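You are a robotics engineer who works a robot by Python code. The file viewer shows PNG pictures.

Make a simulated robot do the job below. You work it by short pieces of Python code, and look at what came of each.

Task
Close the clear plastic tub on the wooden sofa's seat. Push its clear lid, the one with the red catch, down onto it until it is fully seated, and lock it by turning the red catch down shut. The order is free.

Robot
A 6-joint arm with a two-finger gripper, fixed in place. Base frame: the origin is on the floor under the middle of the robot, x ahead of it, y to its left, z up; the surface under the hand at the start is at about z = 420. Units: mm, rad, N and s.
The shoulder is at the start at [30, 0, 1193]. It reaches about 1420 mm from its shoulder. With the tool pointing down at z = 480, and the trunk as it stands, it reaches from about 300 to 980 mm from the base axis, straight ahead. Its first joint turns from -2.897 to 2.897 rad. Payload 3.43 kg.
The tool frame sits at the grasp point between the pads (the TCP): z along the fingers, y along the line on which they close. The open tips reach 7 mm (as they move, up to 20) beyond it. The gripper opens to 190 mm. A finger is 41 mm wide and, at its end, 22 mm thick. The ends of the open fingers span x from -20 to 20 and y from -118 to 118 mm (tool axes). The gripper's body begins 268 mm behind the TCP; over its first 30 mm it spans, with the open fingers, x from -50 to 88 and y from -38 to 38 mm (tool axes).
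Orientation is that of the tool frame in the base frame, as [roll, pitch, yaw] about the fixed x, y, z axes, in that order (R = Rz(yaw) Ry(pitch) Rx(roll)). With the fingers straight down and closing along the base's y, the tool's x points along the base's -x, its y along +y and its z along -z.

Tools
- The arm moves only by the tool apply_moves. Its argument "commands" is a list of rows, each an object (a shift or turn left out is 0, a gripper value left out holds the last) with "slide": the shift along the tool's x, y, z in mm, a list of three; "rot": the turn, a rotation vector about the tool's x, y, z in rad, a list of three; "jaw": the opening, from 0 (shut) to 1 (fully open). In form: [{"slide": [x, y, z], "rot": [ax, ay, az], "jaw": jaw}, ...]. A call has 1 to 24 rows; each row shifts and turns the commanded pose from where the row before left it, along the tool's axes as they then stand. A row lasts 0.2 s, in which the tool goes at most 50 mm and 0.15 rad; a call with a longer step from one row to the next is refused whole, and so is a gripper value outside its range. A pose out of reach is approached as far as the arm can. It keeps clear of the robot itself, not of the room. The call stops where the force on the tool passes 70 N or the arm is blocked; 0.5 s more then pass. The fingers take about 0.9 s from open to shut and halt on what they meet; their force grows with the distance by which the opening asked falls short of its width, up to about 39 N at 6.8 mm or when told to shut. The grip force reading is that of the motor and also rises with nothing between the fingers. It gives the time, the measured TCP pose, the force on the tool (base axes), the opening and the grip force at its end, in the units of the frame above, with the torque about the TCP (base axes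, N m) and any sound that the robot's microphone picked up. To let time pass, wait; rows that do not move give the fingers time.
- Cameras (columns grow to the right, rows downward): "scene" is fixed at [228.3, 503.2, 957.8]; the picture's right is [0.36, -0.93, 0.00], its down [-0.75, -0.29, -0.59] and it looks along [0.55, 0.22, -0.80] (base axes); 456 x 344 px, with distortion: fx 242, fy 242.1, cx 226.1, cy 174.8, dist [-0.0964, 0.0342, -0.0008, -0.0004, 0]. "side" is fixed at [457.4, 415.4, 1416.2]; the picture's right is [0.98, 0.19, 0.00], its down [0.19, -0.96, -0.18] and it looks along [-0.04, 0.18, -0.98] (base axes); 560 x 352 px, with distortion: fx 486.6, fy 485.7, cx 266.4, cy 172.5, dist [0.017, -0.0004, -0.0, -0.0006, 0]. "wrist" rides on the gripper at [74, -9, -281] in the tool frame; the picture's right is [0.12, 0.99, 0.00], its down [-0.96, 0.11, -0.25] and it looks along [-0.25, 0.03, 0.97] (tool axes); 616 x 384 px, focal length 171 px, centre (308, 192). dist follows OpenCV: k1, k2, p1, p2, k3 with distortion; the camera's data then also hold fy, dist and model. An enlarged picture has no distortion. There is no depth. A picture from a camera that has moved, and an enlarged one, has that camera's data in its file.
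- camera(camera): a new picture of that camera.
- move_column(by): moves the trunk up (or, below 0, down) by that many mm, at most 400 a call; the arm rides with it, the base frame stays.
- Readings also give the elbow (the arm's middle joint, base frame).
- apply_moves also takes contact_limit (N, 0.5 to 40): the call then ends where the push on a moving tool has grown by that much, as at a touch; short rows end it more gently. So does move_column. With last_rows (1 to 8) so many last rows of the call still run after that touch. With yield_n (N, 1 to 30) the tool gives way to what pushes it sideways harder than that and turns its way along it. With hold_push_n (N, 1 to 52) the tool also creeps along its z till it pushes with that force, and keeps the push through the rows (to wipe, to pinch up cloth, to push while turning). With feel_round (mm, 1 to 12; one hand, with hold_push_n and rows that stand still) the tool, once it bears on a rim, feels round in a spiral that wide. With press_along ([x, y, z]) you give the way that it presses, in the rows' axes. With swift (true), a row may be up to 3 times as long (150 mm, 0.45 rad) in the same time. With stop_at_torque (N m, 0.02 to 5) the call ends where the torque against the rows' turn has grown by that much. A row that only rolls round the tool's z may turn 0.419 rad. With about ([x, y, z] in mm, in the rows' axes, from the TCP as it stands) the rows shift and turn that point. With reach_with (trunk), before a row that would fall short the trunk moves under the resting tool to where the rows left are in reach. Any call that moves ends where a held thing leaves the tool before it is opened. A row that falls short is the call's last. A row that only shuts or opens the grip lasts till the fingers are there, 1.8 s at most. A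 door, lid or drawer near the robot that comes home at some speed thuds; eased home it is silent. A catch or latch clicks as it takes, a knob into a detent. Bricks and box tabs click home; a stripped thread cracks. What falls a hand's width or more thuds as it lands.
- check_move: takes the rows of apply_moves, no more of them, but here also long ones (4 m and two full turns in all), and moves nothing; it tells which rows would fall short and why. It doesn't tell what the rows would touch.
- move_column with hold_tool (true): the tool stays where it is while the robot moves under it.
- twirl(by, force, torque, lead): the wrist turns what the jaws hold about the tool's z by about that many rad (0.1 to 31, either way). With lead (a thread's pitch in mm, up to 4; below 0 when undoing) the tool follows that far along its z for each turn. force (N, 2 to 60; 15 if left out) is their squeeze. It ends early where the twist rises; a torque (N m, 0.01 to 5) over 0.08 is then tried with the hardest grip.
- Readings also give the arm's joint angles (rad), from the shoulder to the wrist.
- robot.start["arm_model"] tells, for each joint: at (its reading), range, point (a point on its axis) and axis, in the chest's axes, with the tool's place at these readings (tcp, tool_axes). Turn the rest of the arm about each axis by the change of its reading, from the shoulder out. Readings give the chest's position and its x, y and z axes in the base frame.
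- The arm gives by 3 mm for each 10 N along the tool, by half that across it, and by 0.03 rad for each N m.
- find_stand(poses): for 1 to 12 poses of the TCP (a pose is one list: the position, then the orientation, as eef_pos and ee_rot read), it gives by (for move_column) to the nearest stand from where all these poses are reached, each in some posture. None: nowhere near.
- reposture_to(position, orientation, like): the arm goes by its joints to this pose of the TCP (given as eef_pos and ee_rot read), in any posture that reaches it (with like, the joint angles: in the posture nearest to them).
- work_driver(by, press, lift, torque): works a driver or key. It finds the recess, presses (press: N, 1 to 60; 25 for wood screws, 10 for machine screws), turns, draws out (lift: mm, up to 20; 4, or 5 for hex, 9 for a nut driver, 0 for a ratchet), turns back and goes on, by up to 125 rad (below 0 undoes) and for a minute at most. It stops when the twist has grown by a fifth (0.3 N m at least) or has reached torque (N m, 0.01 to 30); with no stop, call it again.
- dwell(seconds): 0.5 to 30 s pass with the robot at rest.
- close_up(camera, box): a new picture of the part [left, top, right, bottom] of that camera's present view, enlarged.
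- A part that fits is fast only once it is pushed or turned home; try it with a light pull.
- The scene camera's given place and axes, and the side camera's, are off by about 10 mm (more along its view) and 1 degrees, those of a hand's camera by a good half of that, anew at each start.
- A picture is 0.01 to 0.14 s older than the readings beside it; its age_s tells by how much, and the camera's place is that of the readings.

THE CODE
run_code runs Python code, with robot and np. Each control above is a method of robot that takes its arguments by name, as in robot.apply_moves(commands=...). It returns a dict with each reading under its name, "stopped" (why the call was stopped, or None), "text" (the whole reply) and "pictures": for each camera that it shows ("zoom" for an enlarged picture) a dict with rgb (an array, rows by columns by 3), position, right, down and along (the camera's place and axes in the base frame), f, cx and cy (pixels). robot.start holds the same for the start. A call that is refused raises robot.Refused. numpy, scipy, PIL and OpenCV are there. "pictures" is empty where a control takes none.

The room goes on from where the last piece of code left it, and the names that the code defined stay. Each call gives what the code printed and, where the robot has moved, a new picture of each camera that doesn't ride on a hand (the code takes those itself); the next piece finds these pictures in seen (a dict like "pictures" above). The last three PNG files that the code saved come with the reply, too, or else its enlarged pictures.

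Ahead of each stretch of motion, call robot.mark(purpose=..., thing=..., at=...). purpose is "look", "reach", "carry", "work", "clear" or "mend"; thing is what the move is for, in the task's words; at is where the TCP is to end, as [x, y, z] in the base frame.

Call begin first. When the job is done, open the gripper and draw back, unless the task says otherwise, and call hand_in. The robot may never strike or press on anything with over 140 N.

Request:
begin()

```text
The code runs in /workdir/runs/start0.
clock: 0.0
eef_pos: [353.7, 681.9, 689.1]
ee_rot: [3.14, -0.002, -3.14]
contact_force: [-0.3, -0.4, 0.3]
moment: [0.01, 0.0, 0.0]
width: 189.9
grip_force: 0.0
joint angles: [-1.129, 1.007, 0.0, 1.627, 0.0, 0.508, 1.129]
elbow: [248.2, 456.9, 1464.4]
trunk travel left (down, up): [-170.0, 270.0]
chest position: [-0.0, 0.7, 1192.3]
chest axes: [[1.0, 0.0004, -0.0005], [-0.0004, 1.0, -0.0002], [0.0005, 0.0002, 1.0]]
at 0 s; pictures: scene, side
```

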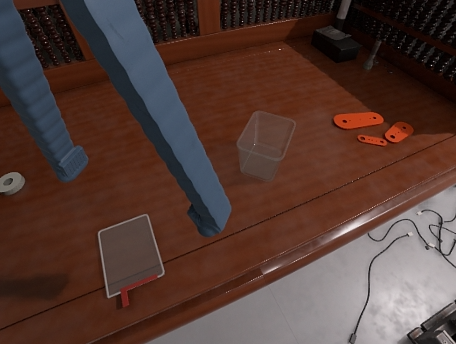

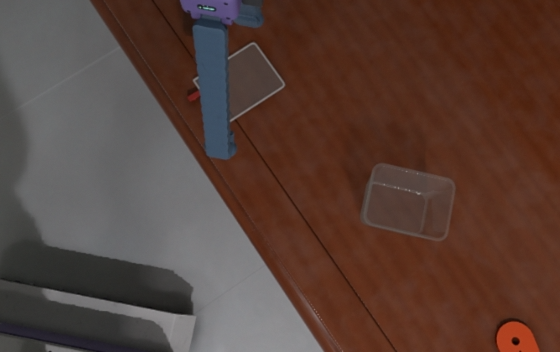

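```python
from PIL import Image
import json
print({k:(v if k not in('pictures',) else list(v)) for k,v in robot.start.items()})
def save(p,name,s=1):
    im=Image.fromarray(np.asarray(p['rgb']).astype(np.uint8))
    if s!=1: im=im.resize((im.width*s,im.height*s),Image.LANCZOS)
    im.save(name)
def meta(p): return {k:v for k,v in p.items() if k!='rgb'}
z1=robot.close_up(camera='scene',box=[80,200,190,320])['pictures']['zoom']; print(meta(z1), z1['rgb'].shape); save(z1,'z1.png')
z2=robot.close_up(camera='scene',box=[220,100,315,195])['pictures']['zoom']; print(meta(z2), z2['rgb'].shape); save(z2,'z2.png')
w0=robot.camera(camera='wrist')['pictures']['wrist']; print(meta(w0)); save(w0,'w0.png',2)
```

```text
{'stopped': None, 'text': 'clock: 0.0\neef_pos: [353.7, 681.9, 689.1]\nee_rot: [3.14, -0.002, -3.14]\ncontact_force: [-0.3, -0.4, 0.3]\nmoment: [0.01, 0.0, 0.0]\nwidth: 189.9\ngrip_force: 0.0\njoint angles: [-1.129, 1.007, 0.0, 1.627, 0.0, 0.508, 1.129]\nelbow: [248.2, 456.9, 1464.4]\ntrunk travel left (down, up): [-170.0, 270.0]\nchest position: [-0.0, 0.7, 1192.3]\nchest axes: [[1.0, 0.0004, -0.0005], [-0.0004, 1.0, -0.0002], [0.0005, 0.0002, 1.0]]', 'clock': 0.0, 'eef_pos': [353.7, 681.9, 689.1], 'ee_rot': [3.14, -0.002, -3.14], 'contact_force': [-0.3, -0.4, 0.3], 'moment': [0.01, 0.0, 0.0], 'width': 189.9, 'grip_force': 0.0, 'joint angles': [-1.129, 1.007, 0.0, 1.627, 0.0, 0.508, 1.129], 'elbow': [248.2, 456.9, 1464.4], 'trunk travel left (down, up)': [-170.0, 270.0], 'chest position': [-0.0, 0.7, 1192.3], 'chest axes': [[1.0, 0.0004, -0.0005], [-0.0004, 1.0, -0.0002], [0.0005, 0.0002, 1.0]], 'pictures': ['scene', 'wrist', 'side'], 'arm_model': {'at': [-1.12888, 1.00653, 0.0, 1.627, 0.0, 0.50807, 1.12836], 'range': [[-2.86234, 2.86234], [-1.46608, 2.05949], [0.0, 0.0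], [0.03491, 2.56563], [-2.86234, 2.86234], [-2.00713, 2.00713], [-3.00197, 3.00197]], 'point': [[29.5, -0.2, -176.5], [29.4, -0.2, 1.5], [91.1, 130.4, 93.0], [245.5, 456.9, 268.5], [291.0, 553.0, 170.2], [351.9, 681.6, -85.3], [351.9, 681.6, -155.3]], 'axis': [[0.0005, 0.0002, -1.0], [-0.904, 0.4276, -0.0004], [0.0, 0.0, 0.0], [-0.904, 0.4276, -0.0004], [0.2084, 0.4398, -0.8736], [-0.904, 0.4276, -0.0004], [0.0005, 0.0001, -1.0]], 'slides': [False, False, False, False, False, False, False], 'tcp': [352.1, 681.6, -500.3], 'tool_axes': [[-1.0, -0.0006, -0.0005], [-0.0006, 1.0, 0.0001], [0.0005, 0.0001, -1.0]]}}
{'position': array([228.3, 503.2, 957.8]), 'right': array([ 0.3625, -0.932 ,  0.    ]), 'down': array([-0.75  , -0.2917, -0.5936]), 'along': array([ 0.5532,  0.2152, -0.8047]), 'f': 652.0, 'cx': 485.2, 'cy': -68.1, 'age_s': 0.123} (347, 456, 3)
{'position': array([228.3, 503.2, 957.8]), 'right': array([ 0.3625, -0.932 ,  0.    ]), 'down': array([-0.75  , -0.2917, -0.5936]), 'along': array([ 0.5532,  0.2152, -0.8047]), 'f': 867.0, 'cx': 76.2, 'cy': 273.3, 'age_s': 0.123} (347, 456, 3)
{'position': array([279. , 671.8, 969.7]), 'right': array([-0.12  ,  0.9928, -0.    ]), 'down': array([0.9623, 0.1164, 0.246 ]), 'along': array([ 0.2442,  0.0296, -0.9692]), 'f': 171.4, 'cx': 308.0, 'cy': 192.0, 'age_s': 0.114}
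at 0 s; pictures: z1.png, z2.png, w0.png
```

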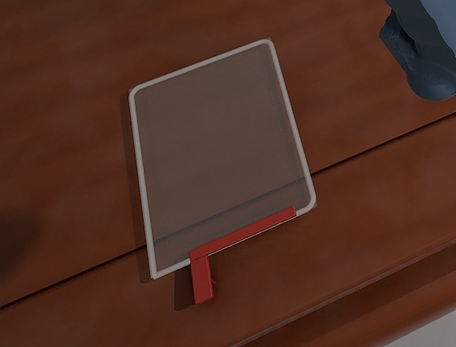

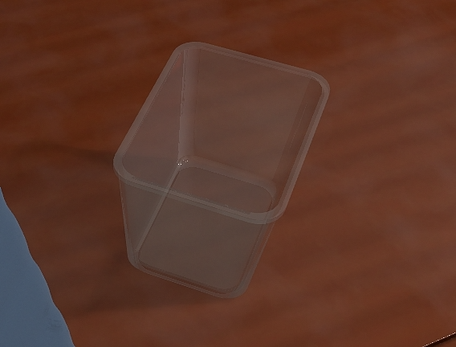

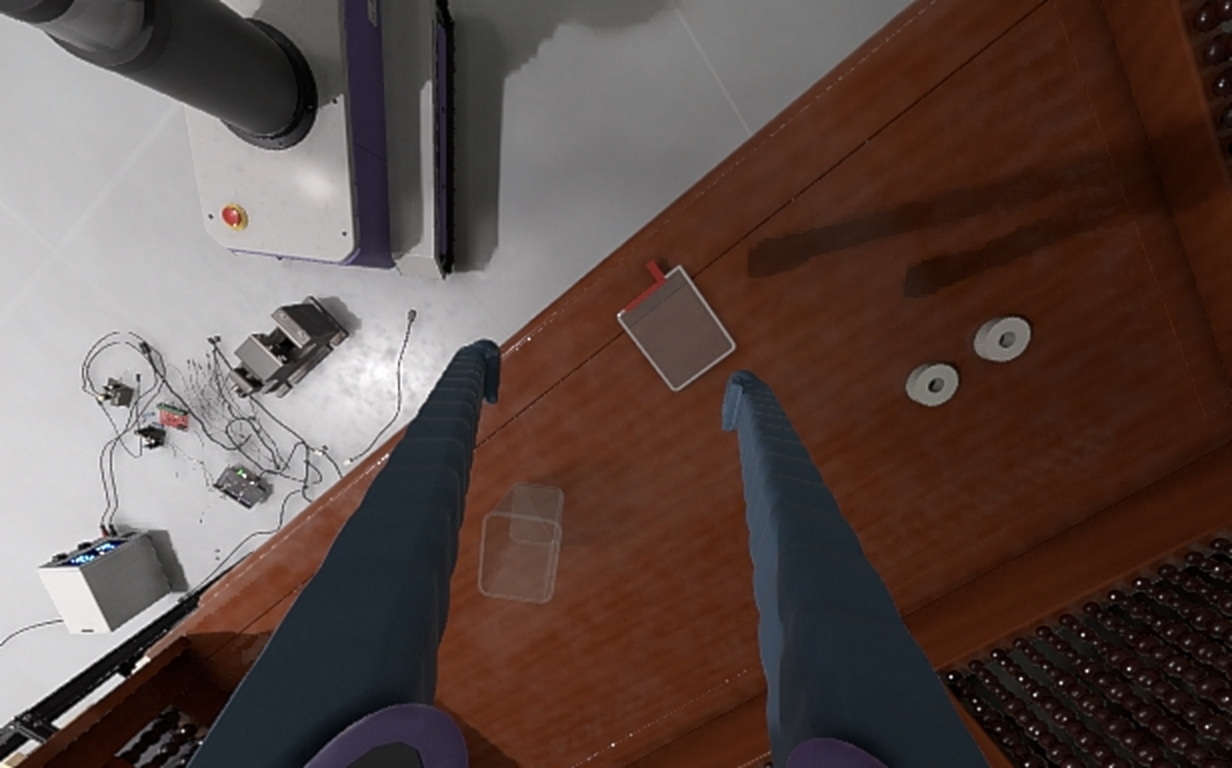

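```python
def cu(cam,box,name,s=2):
    p=robot.close_up(camera=cam,box=box)['pictures']['zoom']; print(name,meta(p),p['rgb'].shape); save(p,name,s); return p
a=cu('scene',[105,262,170,312],'a.png')
b=cu('wrist',[295,120,380,200],'b.png')
c=cu('side',[175,35,295,130],'c.png')
```

```text
a.png {'position': array([228.3, 503.2, 957.8]), 'right': array([ 0.3625, -0.932 ,  0.    ]), 'down': array([-0.75  , -0.2917, -0.5936]), 'along': array([ 0.5532,  0.2152, -0.8047]), 'f': 1515.1, 'cx': 804.2, 'cy': -555.6, 'age_s': 0.123} (347, 456, 3)
b.png {'position': array([279. , 671.8, 969.7]), 'right': array([-0.12  ,  0.9928, -0.    ]), 'down': array([0.9623, 0.1164, 0.246 ]), 'along': array([ 0.2442,  0.0296, -0.9692]), 'f': 822.9, 'cx': 166.4, 'cy': 345.6, 'age_s': 0.114} (384, 616, 3)
c.png {'position': array([ 457.4,  415.4, 1416.2]), 'right': array([0.9816, 0.1912, 0.    ]), 'down': array([ 0.1879, -0.9647, -0.1847]), 'along': array([-0.0353,  0.1813, -0.9828]), 'f': 1792.2, 'cx': 395.4, 'cy': 506.5, 'age_s': 0.133} (350, 560, 3)
at 0 s; pictures: a.png, b.png, c.png
```

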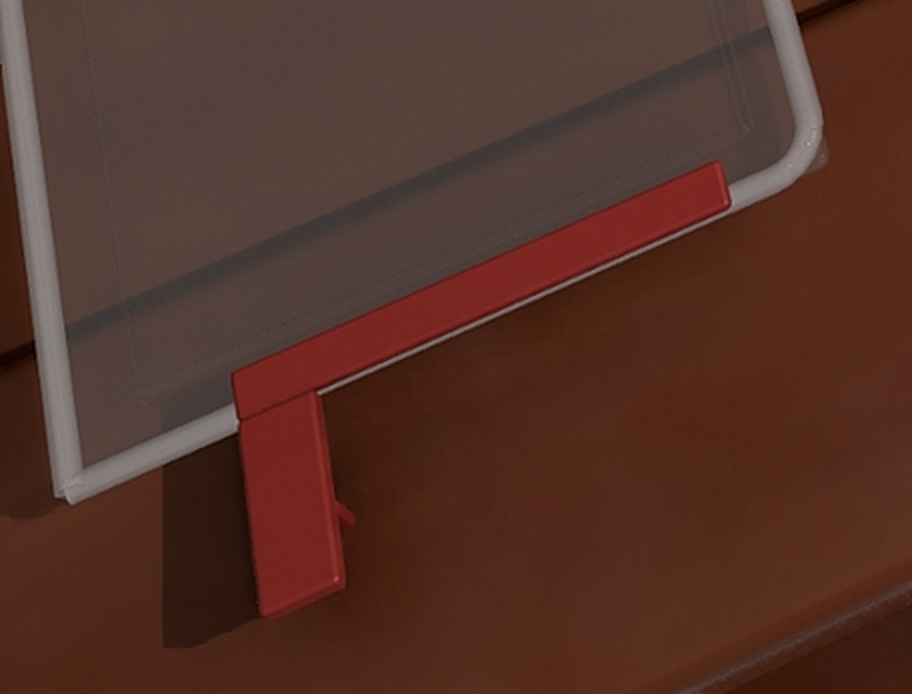

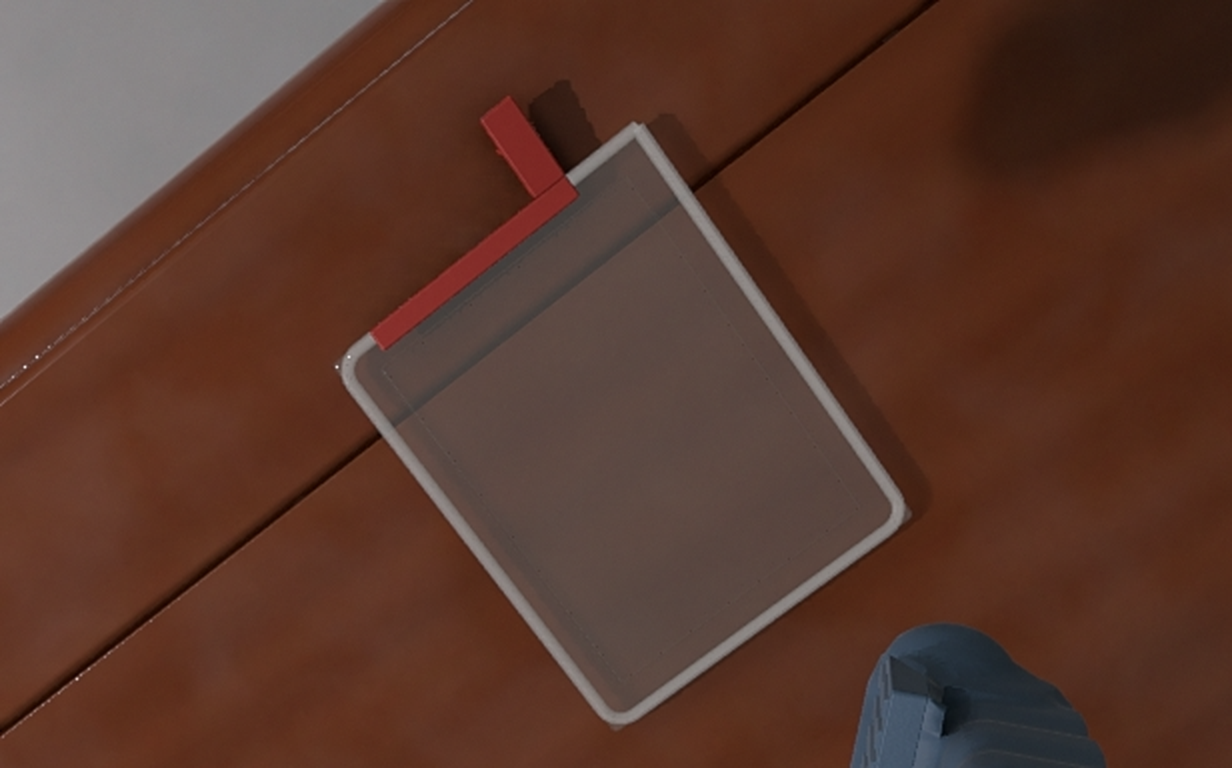

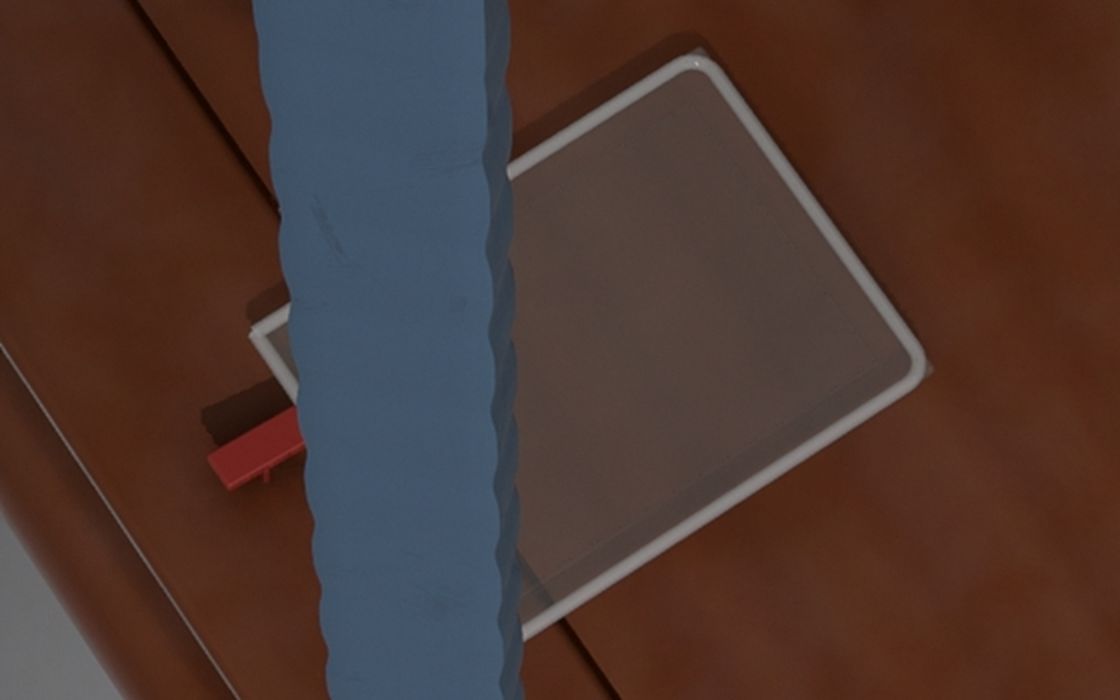

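```python
d=cu('scene',[225,105,310,190],'d.png',3)
e=cu('wrist',[225,235,300,310],'e.png')
f_=cu('side',[350,155,470,250],'f.png',3)
```

```text
d.png {'position': array([228.3, 503.2, 957.8]), 'right': array([ 0.3625, -0.932 ,  0.    ]), 'down': array([-0.75  , -0.2917, -0.5936]), 'along': array([ 0.5532,  0.2152, -0.8047]), 'f': 971.0, 'cx': 58.7, 'cy': 285.0, 'age_s': 0.123} (347, 456, 3)
e.png {'position': array([279. , 671.8, 969.7]), 'right': array([-0.12  ,  0.9928, -0.    ]), 'down': array([0.9623, 0.1164, 0.246 ]), 'along': array([ 0.2442,  0.0296, -0.9692]), 'f': 877.8, 'cx': 541.0, 'cy': -220.2, 'age_s': 0.114} (384, 616, 3)
f.png {'position': array([ 457.4,  415.4, 1416.2]), 'right': array([0.9816, 0.1912, 0.    ]), 'down': array([ 0.1879, -0.9647, -0.1847]), 'along': array([-0.0353,  0.1813, -0.9828]), 'f': 1790.6, 'cx': -247.6, 'cy': 64.3, 'age_s': 0.133} (350, 560, 3)
at 0 s; pictures: d.png, e.png, f.png
```

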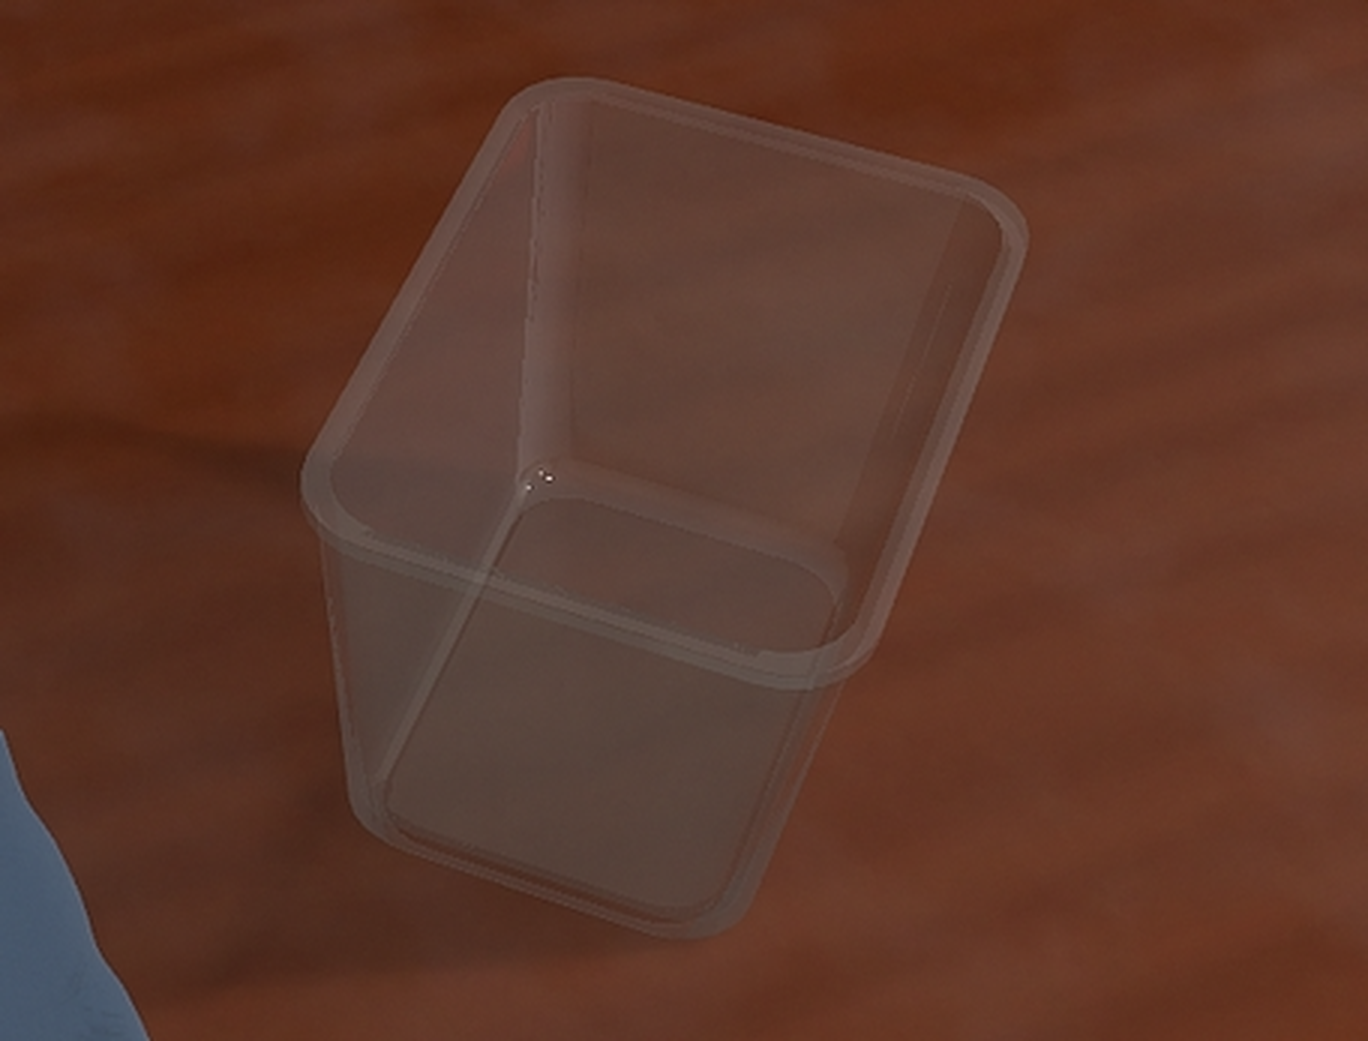

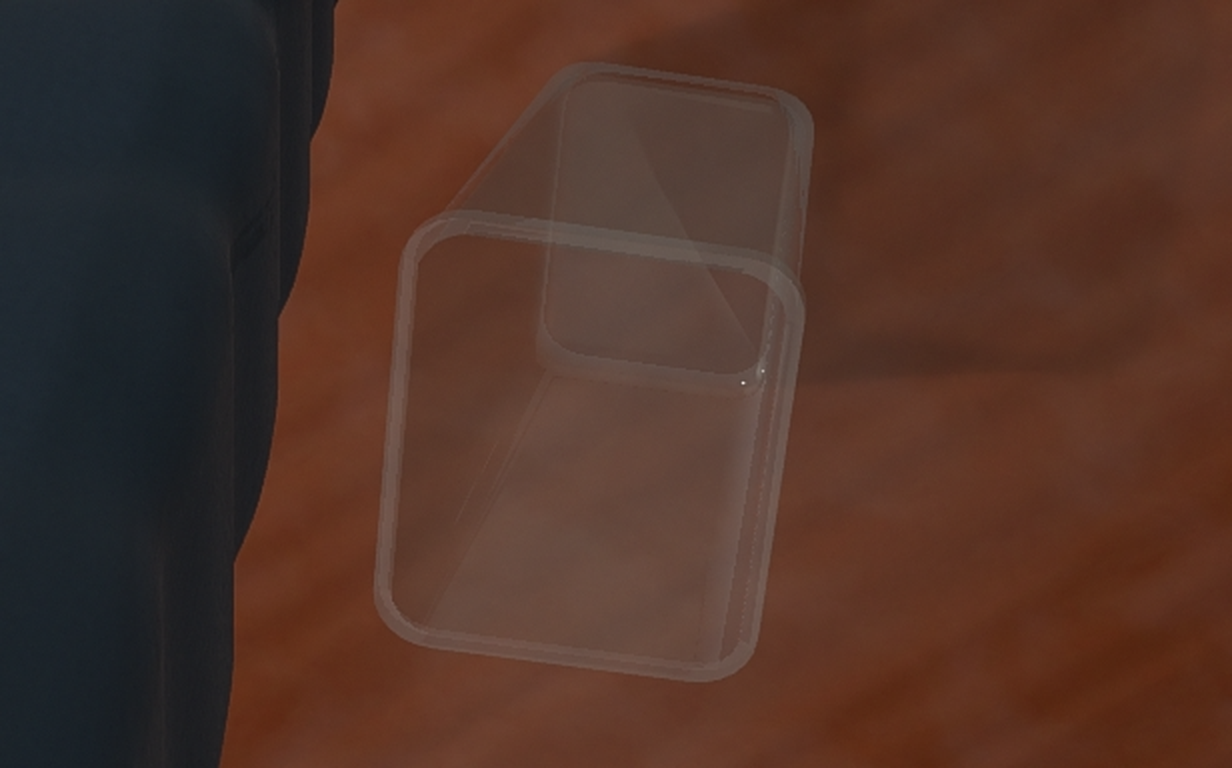

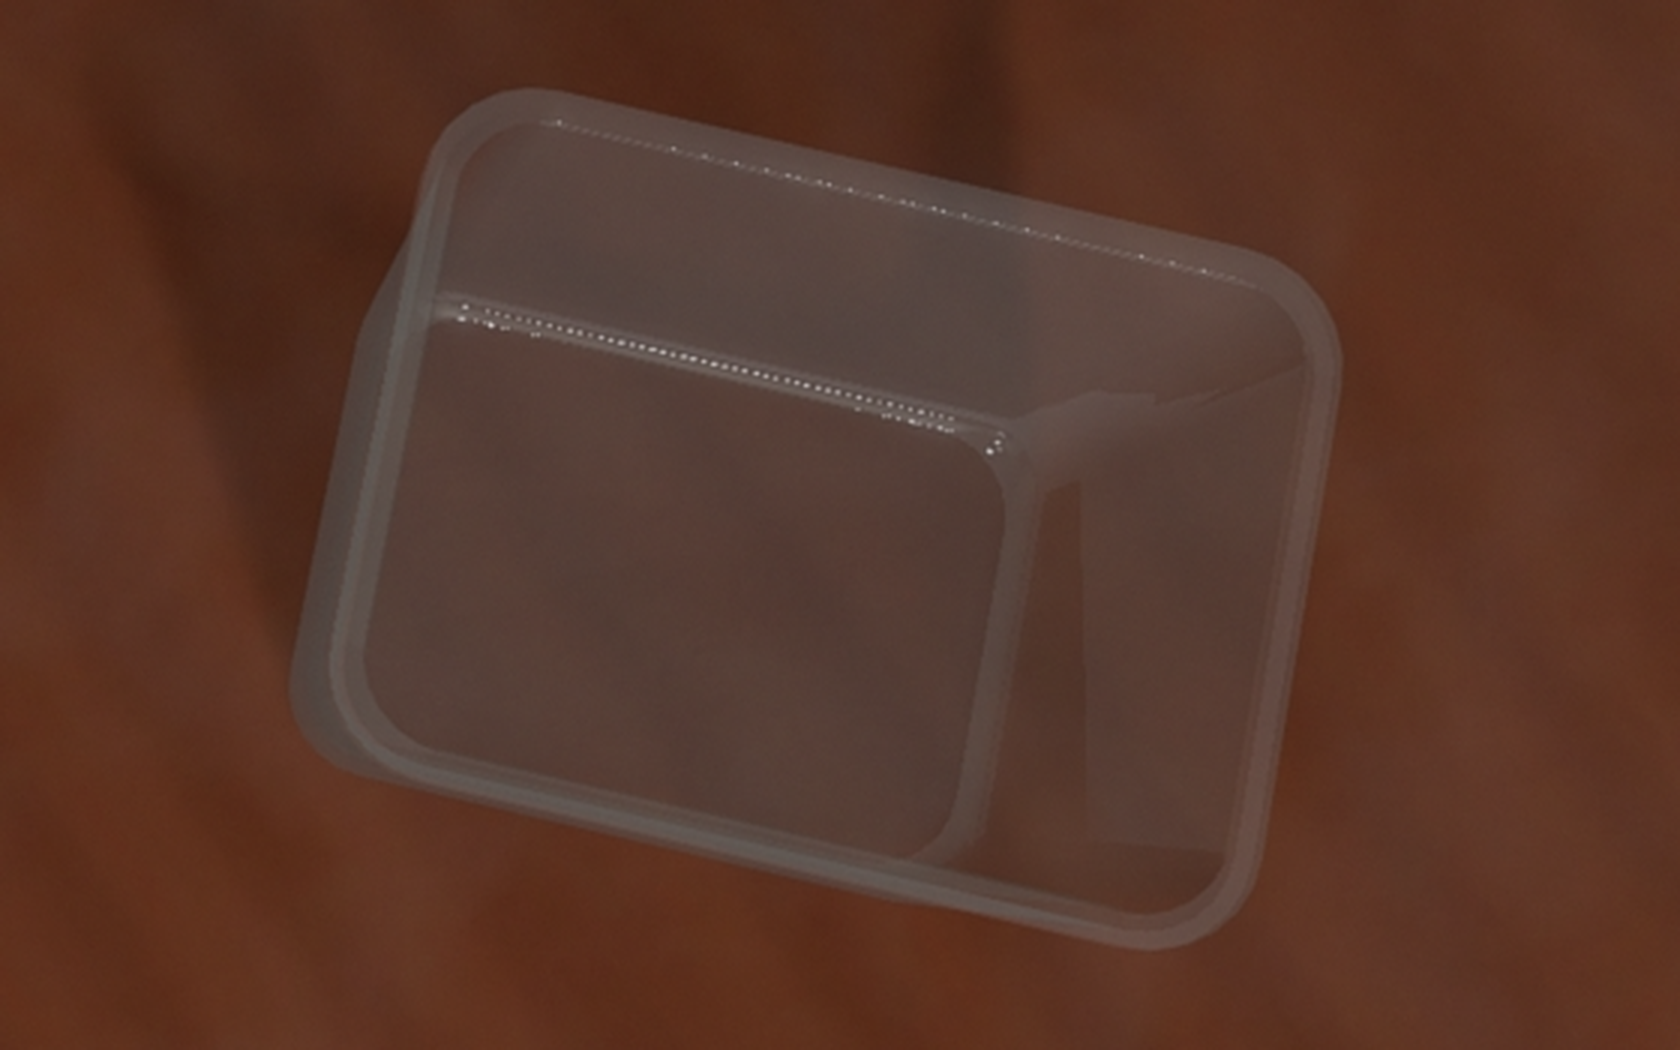

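```python
from scipy.spatial.transform import Rotation as Rot
from scipy.optimize import least_squares
np.set_printoptions(precision=2,suppress=True)
def ray(p,u,v,s=1):
    u=(u+0.5)/s-0.5; v=(v+0.5)/s-0.5
    dd=np.array(p['along'])+np.array(p['right'])*(u-p['cx'])/p['f']+np.array(p['down'])*(v-p['cy'])/p['f']
    return np.array(p['position'],float),dd/np.linalg.norm(dd)
def tri(rs):
    A=sum(np.eye(3)-np.outer(d,d) for o,d in rs); B=sum((np.eye(3)-np.outer(d,d))@o for o,d in rs)
    X=np.linalg.solve(A,B); return X,np.array([np.linalg.norm(np.cross(X-o,d)) for o,d in rs])
def onz(r,z): o,d=r; return o+d*(z-o[2])/d[2]
L={'A':[(b,640,122,2),(z1,151,279,1),(c,249,331,2)],'B':[(b,336,366,2),(z1,317,208,1)],'C':[(b,616,731,2),(z1,271,38,1),(c,934,372,2)],'D':[(b,911,517,2),(z1,129,89,1),(c,699,46,2)],
'T1':[(b,510,96,2),(a,263,616,2),(c,208,458,2)],'T2':[(b,481,119,2),(a,340,581,2),(c,229,489,2)]}
for k,v in L.items():
    rs=[ray(*x) for x in v]; print(k,*tri(rs),[onz(r,430) for r in rs])
def inter(p1,p2,p3,p4):
    h=lambda p:np.array([p[0],p[1],1.]); x=np.cross(np.cross(h(p1),h(p2)),np.cross(h(p3),h(p4))); return x[:2]/x[2]
# edges: near(-x), left(+y), far(+x), right(-y)
E={'d':(d,3,[((360,550),(760,675)),((312,450),(497,115)),((610,82),(970,175)),((1022,265),(880,630))]),
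'e':(e,2,[((470,211),(750,251)),((802,330),(759,640)),((430,649),(690,681)),((400,265),(375,590))]),
'f':(f_,3,[((425,180),(330,660)),((560,91),(1250,249)),((1340,385),(1260,865)),((420,780),(1110,947))])}
for i in range(4):
    rs=[ray(p,*inter(*ed[i],*ed[(i+1)%4]),s) for p,s,ed in E.values()]
    X,r=tri(rs); print(i,X,r,[onz(r,525) for r in rs])
```

```text
A [217.62 771.2  398.77] [5.04 5.22 6.38] [array([222.05, 761.03, 430.  ]), array([213.29, 756.4 , 430.  ]), array([228.87, 765.14, 430.  ])]
B [305.95 677.14 402.37] [3.01 3.01] [array([307.4 , 676.14, 430.  ]), array([299.31, 669.18, 430.  ])]
C [423.74 796.17 401.86] [4.73 2.8  5.36] [array([417.14, 785.48, 430.  ]), array([411.04, 780.73, 430.  ]), array([426.4 , 790.84, 430.  ])]
D [334.5  886.23 401.03] [5.43 3.91 4.48] [array([333.19, 870.11, 430.  ]), array([325.45, 867.47, 430.  ]), array([339.75, 877.1 , 430.  ])]
T1 [216.44 726.24 409.08] [4.62 5.09 6.98] [array([219.34, 719.77, 430.  ]), array([212.05, 716.98, 430.  ]), array([225.72, 725.15, 430.  ])]
T2 [224.74 717.87 409.4 ] [4.54 4.89 7.04] [array([227.1 , 711.81, 430.  ]), array([220.26, 708.83, 430.  ]), array([233.72, 717.18, 430.  ])]
0 [617.86 635.68 517.4 ] [1.94 4.86 6.62] [array([610.66, 631.41, 525.  ]), array([608.89, 632.43, 525.  ]), array([619.14, 640.15, 525.  ])]
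1 [774.63 629.56 519.5 ] [1.67 4.63 5.87] [array([768.14, 626.37, 525.  ]), array([764.44, 626.66, 525.  ]), array([775.06, 633.96, 525.  ])]
2 [769.18 508.11 521.2 ] [3.44 3.65 5.95] [array([765.54, 504.73, 525.  ]), array([760.73, 508.07, 525.  ]), array([770.25, 513.31, 525.  ])]
3 [612.33 514.85 518.71] [3.29 4.47 7.16] [array([606.68, 511.44, 525.  ]), array([603.79, 514.48, 525.  ]), array([614.59, 520.57, 525.  ])]
at 0 s; pictures: none, as the robot has not moved
```

```python
g1=cu('scene',[40,125,110,195],'g1.png',2)
g2=cu('scene',[175,180,245,250],'g2.png',2)
g3=cu('side',[180,110,260,170],'g3.png',2)
```

```text
g1.png {'position': array([228.3, 503.2, 957.8]), 'right': array([ 0.36, -0.93,  0.  ]), 'down': array([-0.75, -0.29, -0.59]), 'along': array([ 0.55,  0.22, -0.8 ]), 'f': 1140.4, 'cx': 968.3, 'cy': 246.0, 'age_s': 0.123} (347, 456, 3)
g2.png {'position': array([228.3, 503.2, 957.8]), 'right': array([ 0.36, -0.93,  0.  ]), 'down': array([-0.75, -0.29, -0.59]), 'along': array([ 0.55,  0.22, -0.8 ]), 'f': 1181.3, 'cx': 307.7, 'cy': -25.4, 'age_s': 0.123} (347, 456, 3)
g3.png {'position': array([ 457.4,  415.4, 1416.2]), 'right': array([0.98, 0.19, 0.  ]), 'down': array([ 0.19, -0.96, -0.18]), 'along': array([-0.04,  0.18, -0.98]), 'f': 2833.2, 'cx': 549.7, 'cy': 364.5, 'age_s': 0.133} (350, 560, 3)
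at 0 s; pictures: g1.png, g2.png, g3.png
```

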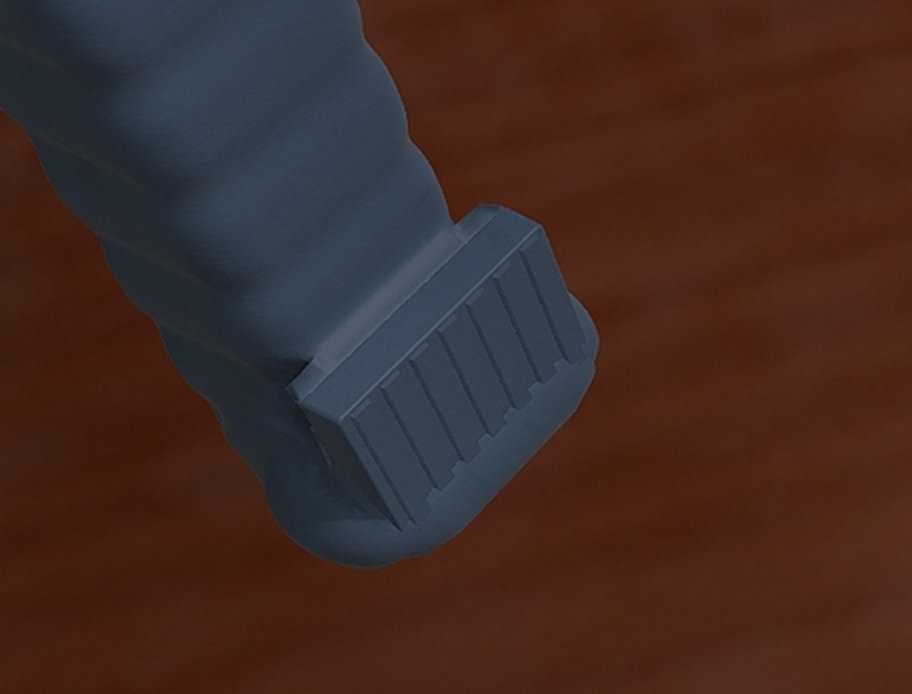

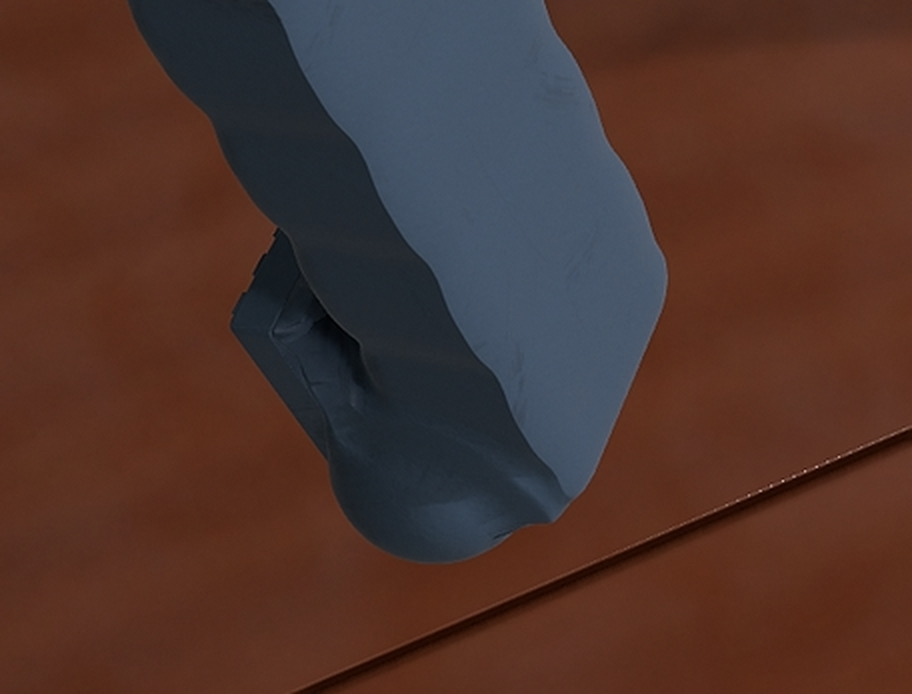

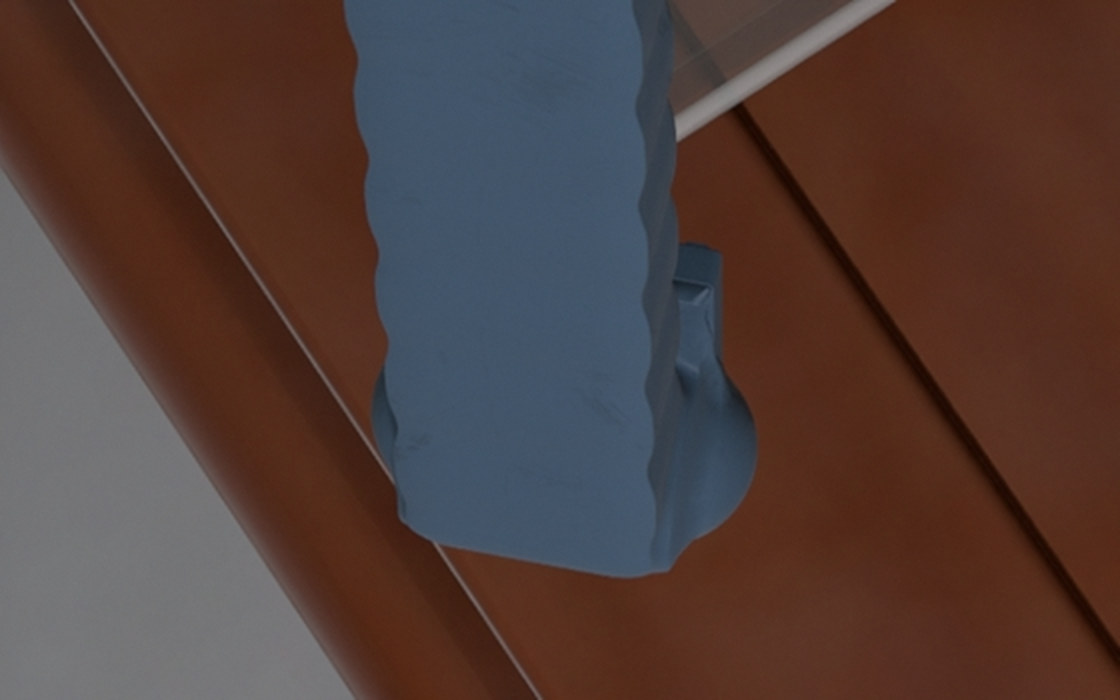

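```python
def enh(p,name,s=2,lo=1,hi=99.5):
    im=np.asarray(p['rgb']).astype(float); l,h=np.percentile(im,lo),np.percentile(im,hi)
    im=np.clip((im-l)/(h-l),0,1)*255
    I=Image.fromarray(im.astype(np.uint8)); I.resize((I.width*s,I.height*s),Image.LANCZOS).save(name)
def cua(cam,box,n=4):
    ps=[robot.close_up(camera=cam,box=box)['pictures']['zoom'] for _ in range(n)]
    p=dict(ps[0]); p['rgb']=np.mean([np.asarray(q['rgb'],float) for q in ps],0); return p
h1=cua('scene',[232,135,288,177]); enh(h1,'h1.png',3)
h2=cua('scene',[245,105,301,147]); enh(h2,'h2.png',3)
h3=cua('wrist',[215,150,400,235]); enh(h3,'h3.png',2)
```

```text
at 0 s; pictures: h1.png, h2.png, h3.png
```

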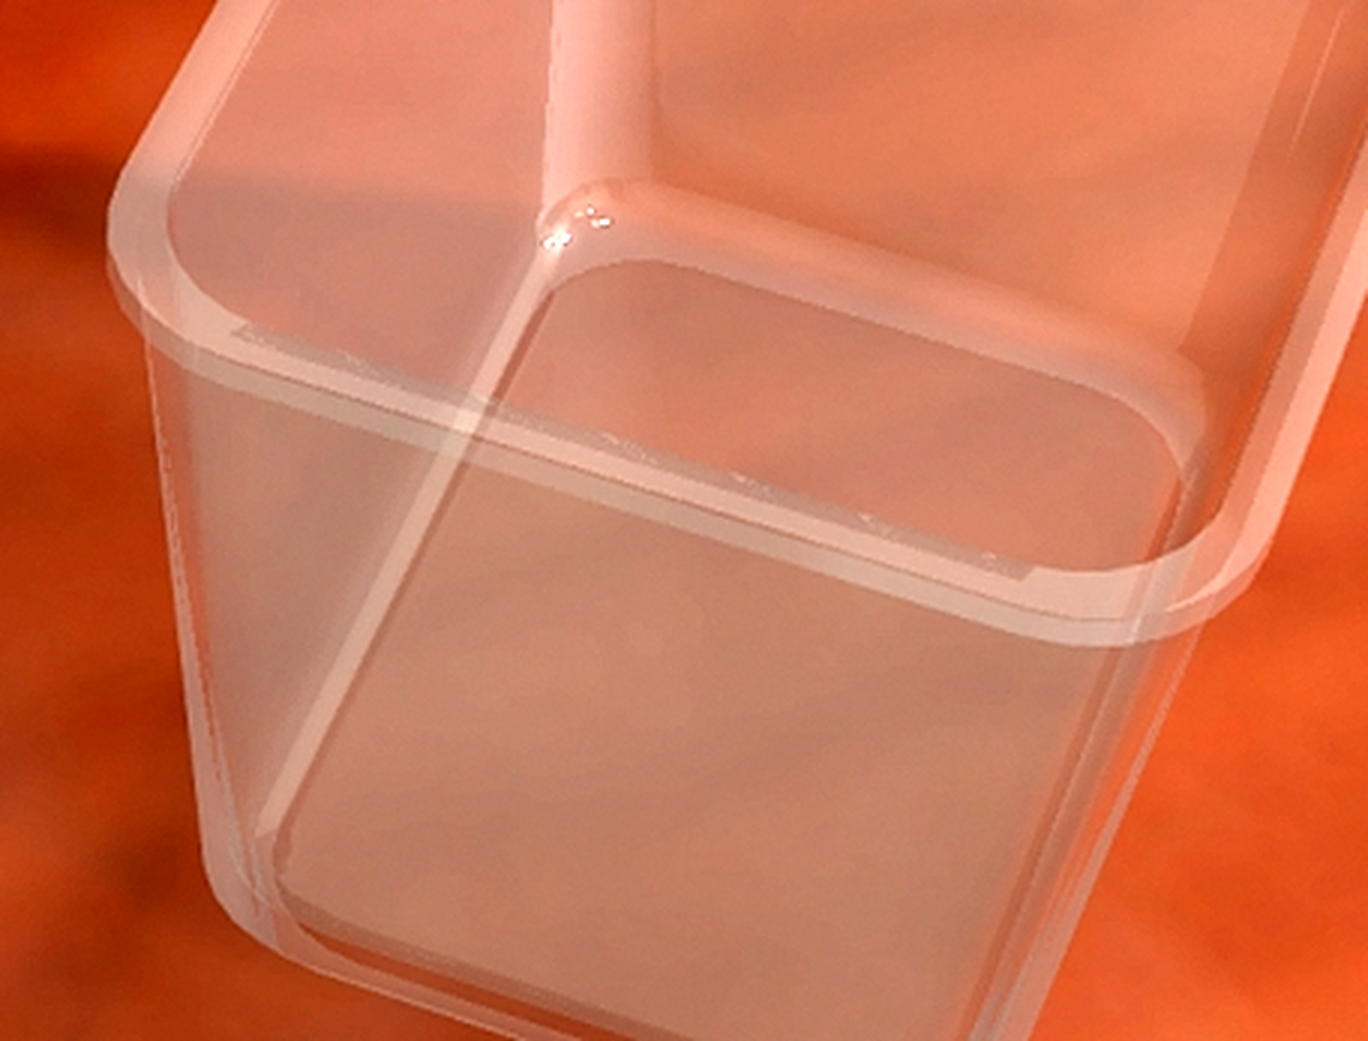

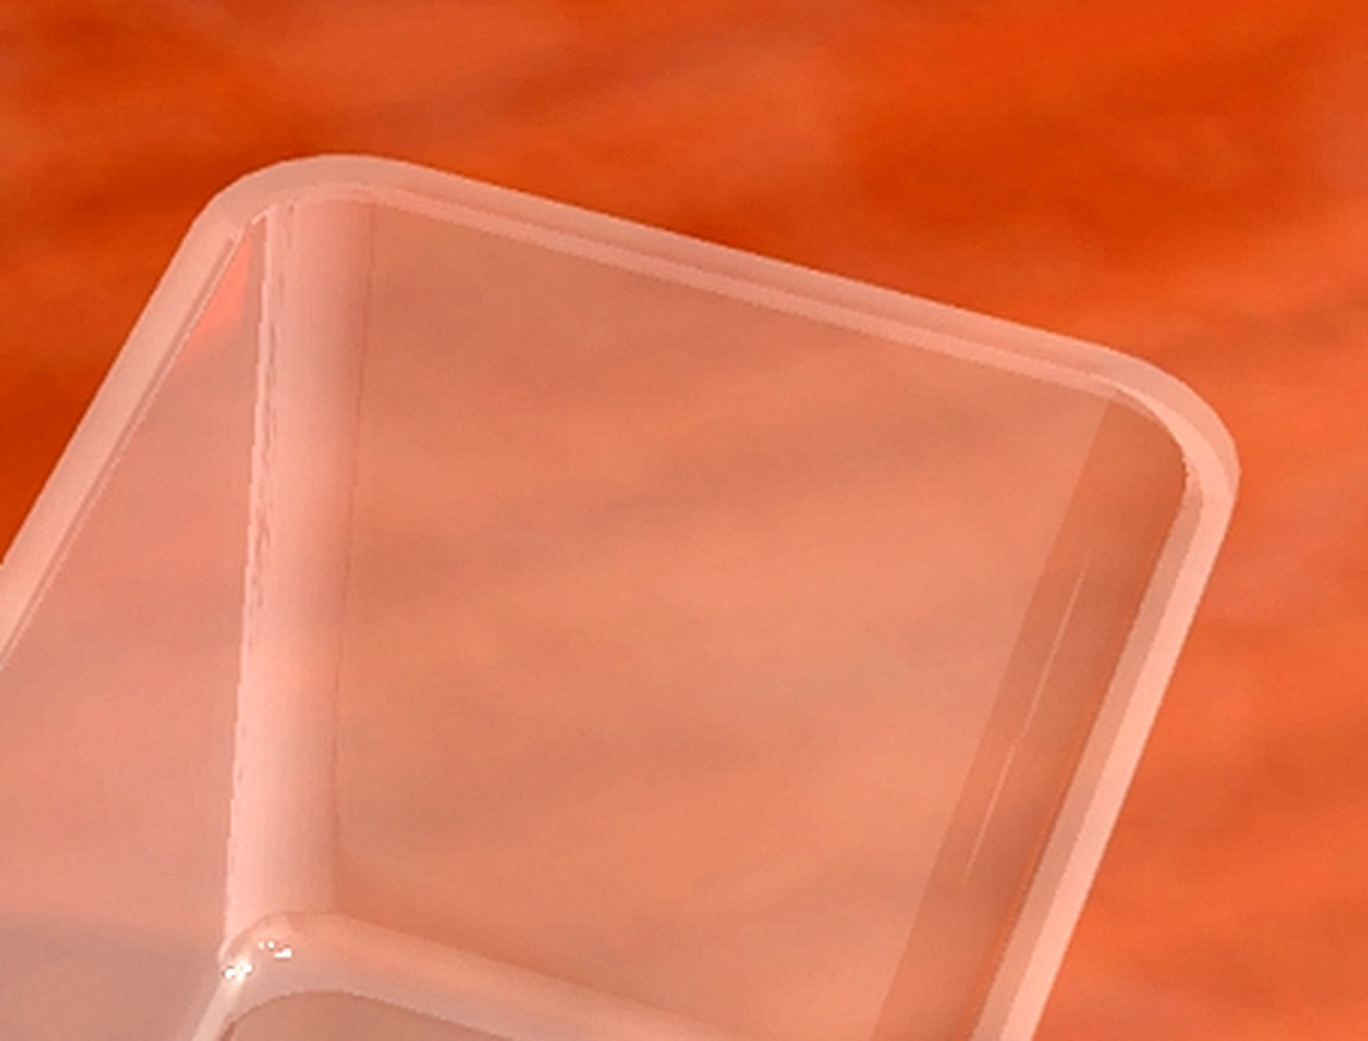

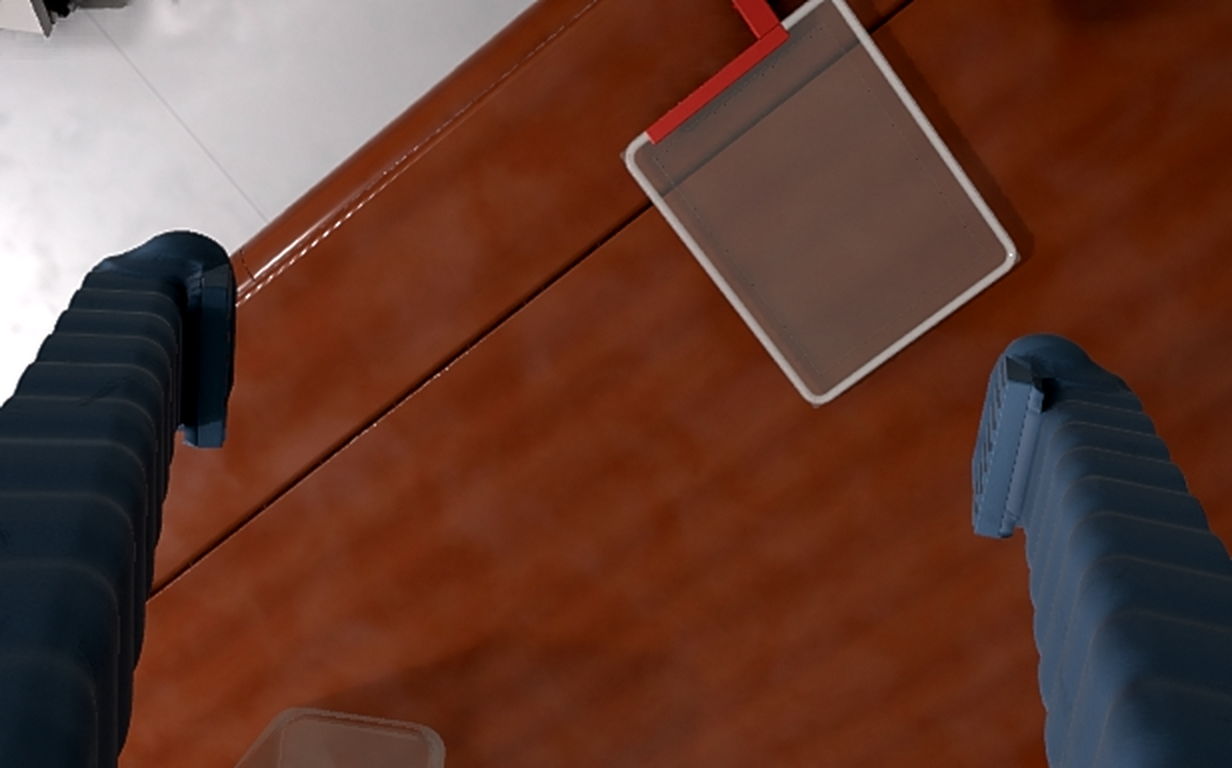

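```python
import cv2, time
SZ={'wrist':(616,384),'scene':(456,344),'side':(560,352)}
def mosaic(cam,n=4,rep=1,region=None):
    W,H=SZ[cam]; base=robot.camera(camera=cam); p0=base['pictures'][cam]
    F=p0['f']*n; pad=0 if cam=='wrist' else 30*n
    CX=p0['cx']*n+pad; CY=p0['cy']*n+pad; OW,OH=W*n+2*pad,H*n+2*pad
    acc=np.zeros((OH,OW,3),np.float32); wt=np.zeros((OH,OW),np.float32)
    for i in range(n):
        for j in range(n):
            box=[i*W/n,j*H/n,(i+1)*W/n,(j+1)*H/n]
            p=cua(cam,[int(round(x)) for x in box],rep); k=F/p['f']
            # pixel-edge convention: centre of pixel i is i+0.5
            M=np.array([[k,0,CX-0.5-k*(p['cx']-0.5)],[0,k,CY-0.5-k*(p['cy']-0.5)]])
            acc+=cv2.warpAffine(p['rgb'].astype(np.float32),M,(OW,OH)); wt+=cv2.warpAffine(np.ones(p['rgb'].shape[:2],np.float32),M,(OW,OH))
    q={k:np.array(p0[k],float) for k in('position','right','down','along')}
    q.update(f=F,cx=CX,cy=CY,rgb=acc/np.maximum(wt,1e-3)[...,None],cam=cam,read={k:v for k,v in base.items() if k not in('pictures','text')})
    return q
t=time.time()
MW=[mosaic('wrist',4)]; print(time.time()-t, MW[0]['read'])
save(MW[0],'m0.png')
print(robot.find_stand(poses=[[320,780,430,3.1416,0,-2.356],[692,572,540,3.1416,0,3.107],[692,572,640,3.1416,0,3.107]])['text'])
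```

```text
7.213063716888428 {'stopped': None, 'taken': ''}
by: -100.0
at 0 s; pictures: scene, side
```

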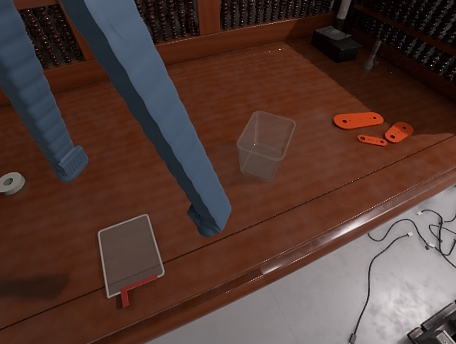

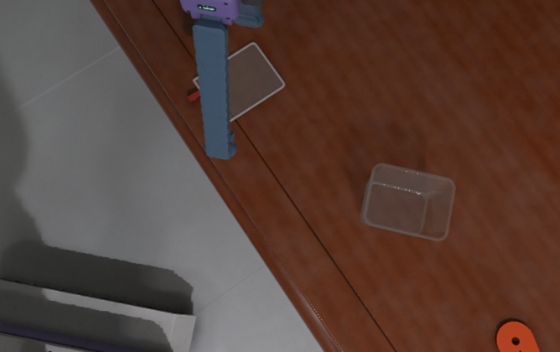

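```python
def ray(p,u,v,s=1):
    u=(u+0.5)/s; v=(v+0.5)/s
    dd=np.array(p['along'])+np.array(p['right'])*(u-p['cx'])/p['f']+np.array(p['down'])*(v-p['cy'])/p['f']
    return np.array(p['position'],float),dd/np.linalg.norm(dd)
def Rdown(yaw_deg): # tool x points along this heading, fingers down
    return Rot.from_euler('xyz',[np.pi,0,np.radians(yaw_deg)])
CMD=[np.array(robot.start['eef_pos'],float),Rot.from_euler('xyz',robot.start['ee_rot'])]
def row(p0,R0,p1,R1,jaw=None):
    r={'slide':[float(x) for x in R0.inv().apply(np.array(p1,float)-p0)],'rot':[float(x) for x in (R0.inv()*R1).as_rotvec()]}
    if jaw is not None: r['jaw']=float(jaw)
    return r
def chk(poses):
    p,R=CMD; rows=[]
    for q,S in poses: rows.append(row(p,R,q,S)); p,R=np.array(q,float),S
    return robot.check_move(commands=rows)['text']
print(chk([([320,780,560],Rdown(225)),([320,780,430],Rdown(225)),([320,780,415],Rdown(225)),([320,780,600],Rdown(225)),([692,572,640],Rdown(178)),([692,572,540],Rdown(178)),([750,572,530],Rdown(178)),([590,600,500],Rdown(178))]))
for P in [[320,780,430,3.1416,0,-2.356],[692,572,540,3.1416,0,3.107],[692,572,640,3.1416,0,3.107],[760,610,530,3.1416,0,3.107]]:
    print(robot.find_stand(poses=[P])['text'])
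MS=[mosaic('scene',4)]; MD=[mosaic('side',3)]
save(MS[0],'ms0.png')
```

```text
every row is in reach
by: -100.0
by: -100.0
by: -100.0
by: None
at 0 s; pictures: scene, side
```

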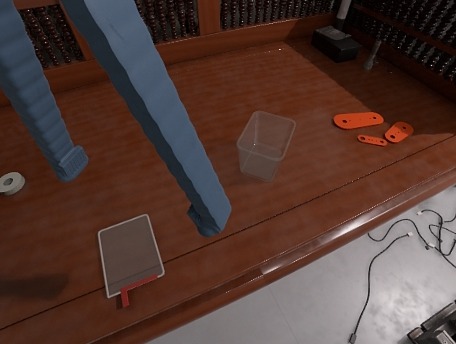

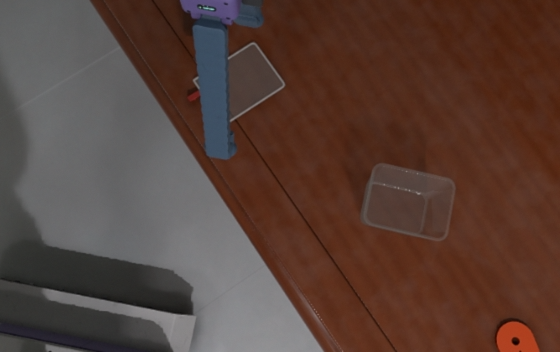

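```python
LOG=[]
def path_rows(way,jaw=None,step=35,rstep=0.12,nmin=1,ease=True):
    # way: list of (pos,Rot); one smooth stretch through them
    P=[CMD[0]]+[np.array(w[0],float) for w in way]; Rs=[CMD[1]]+[w[1] for w in way]
    rows=[];p,R=CMD
    for k in range(len(way)):
        dv=(Rs[k].inv()*Rs[k+1]).as_rotvec()
        n=max(nmin,int(np.ceil(max(np.linalg.norm(P[k+1]-P[k])/step,np.linalg.norm(dv)/rstep))))
        for i in range(1,n+1):
            s=i/n; q=P[k]+(P[k+1]-P[k])*s; S=Rs[k]*Rot.from_rotvec(dv*s)
            rows.append(row(p,R,q,S,jaw)); p,R=q,S
    return rows
def show(r):
    print(' | '.join(l for l in r['text'].split('\n') if not l.startswith(('chest axes','elbow','joint'))))
def go(way,jaw=None,step=35,rstep=0.12,nmin=1,still=0,**kw):
    rows=path_rows(way,jaw,step,rstep,nmin)+[{'slide':[0,0,0]}]*still
    r=robot.apply_moves(commands=rows,**kw); LOG.append(r); show(r)
    if r['stopped'] or 'hold_push_n' in kw or 'yield_n' in kw:
        print('stopped:',r['stopped']); CMD[0]=np.array(r['eef_pos'],float); CMD[1]=Rot.from_euler('xyz',r['ee_rot'])
    else: CMD[0]=np.array(way[-1][0],float); CMD[1]=way[-1][1]
    return r
MW[0]['pose']=(np.array(robot.start['eef_pos']),Rot.from_euler('xyz',robot.start['ee_rot']))
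robot.mark(purpose='reach',thing='clear lid with the red catch',at=[322,779,520])
r=go([([322,779,520],Rdown(225))],jaw=0.8,step=30)
def wm(r,n=4):
    m=mosaic('wrist',n); m['pose']=(np.array(r['eef_pos']),Rot.from_euler('xyz',r['ee_rot'])); MW.append(m); return m
m=wm(r)
Image.fromarray(m['rgb'][300:1300,600:1900].astype(np.uint8)).save('m1.png')
```

```text
clock: 2.6 | eef_pos: [322.8, 779.1, 521.3] | ee_rot: [3.141, 0.002, -2.358] | contact_force: [-0.4, -0.8, 0.0] | moment: [-0.03, 0.0, 0.0] | width: 152.0 | grip_force: 0.1 | trunk travel left (down, up): [-170.0, 270.0] | chest position: [-0.0, 0.8, 1192.3]
at 3 s; pictures: scene, side, m1.png
```

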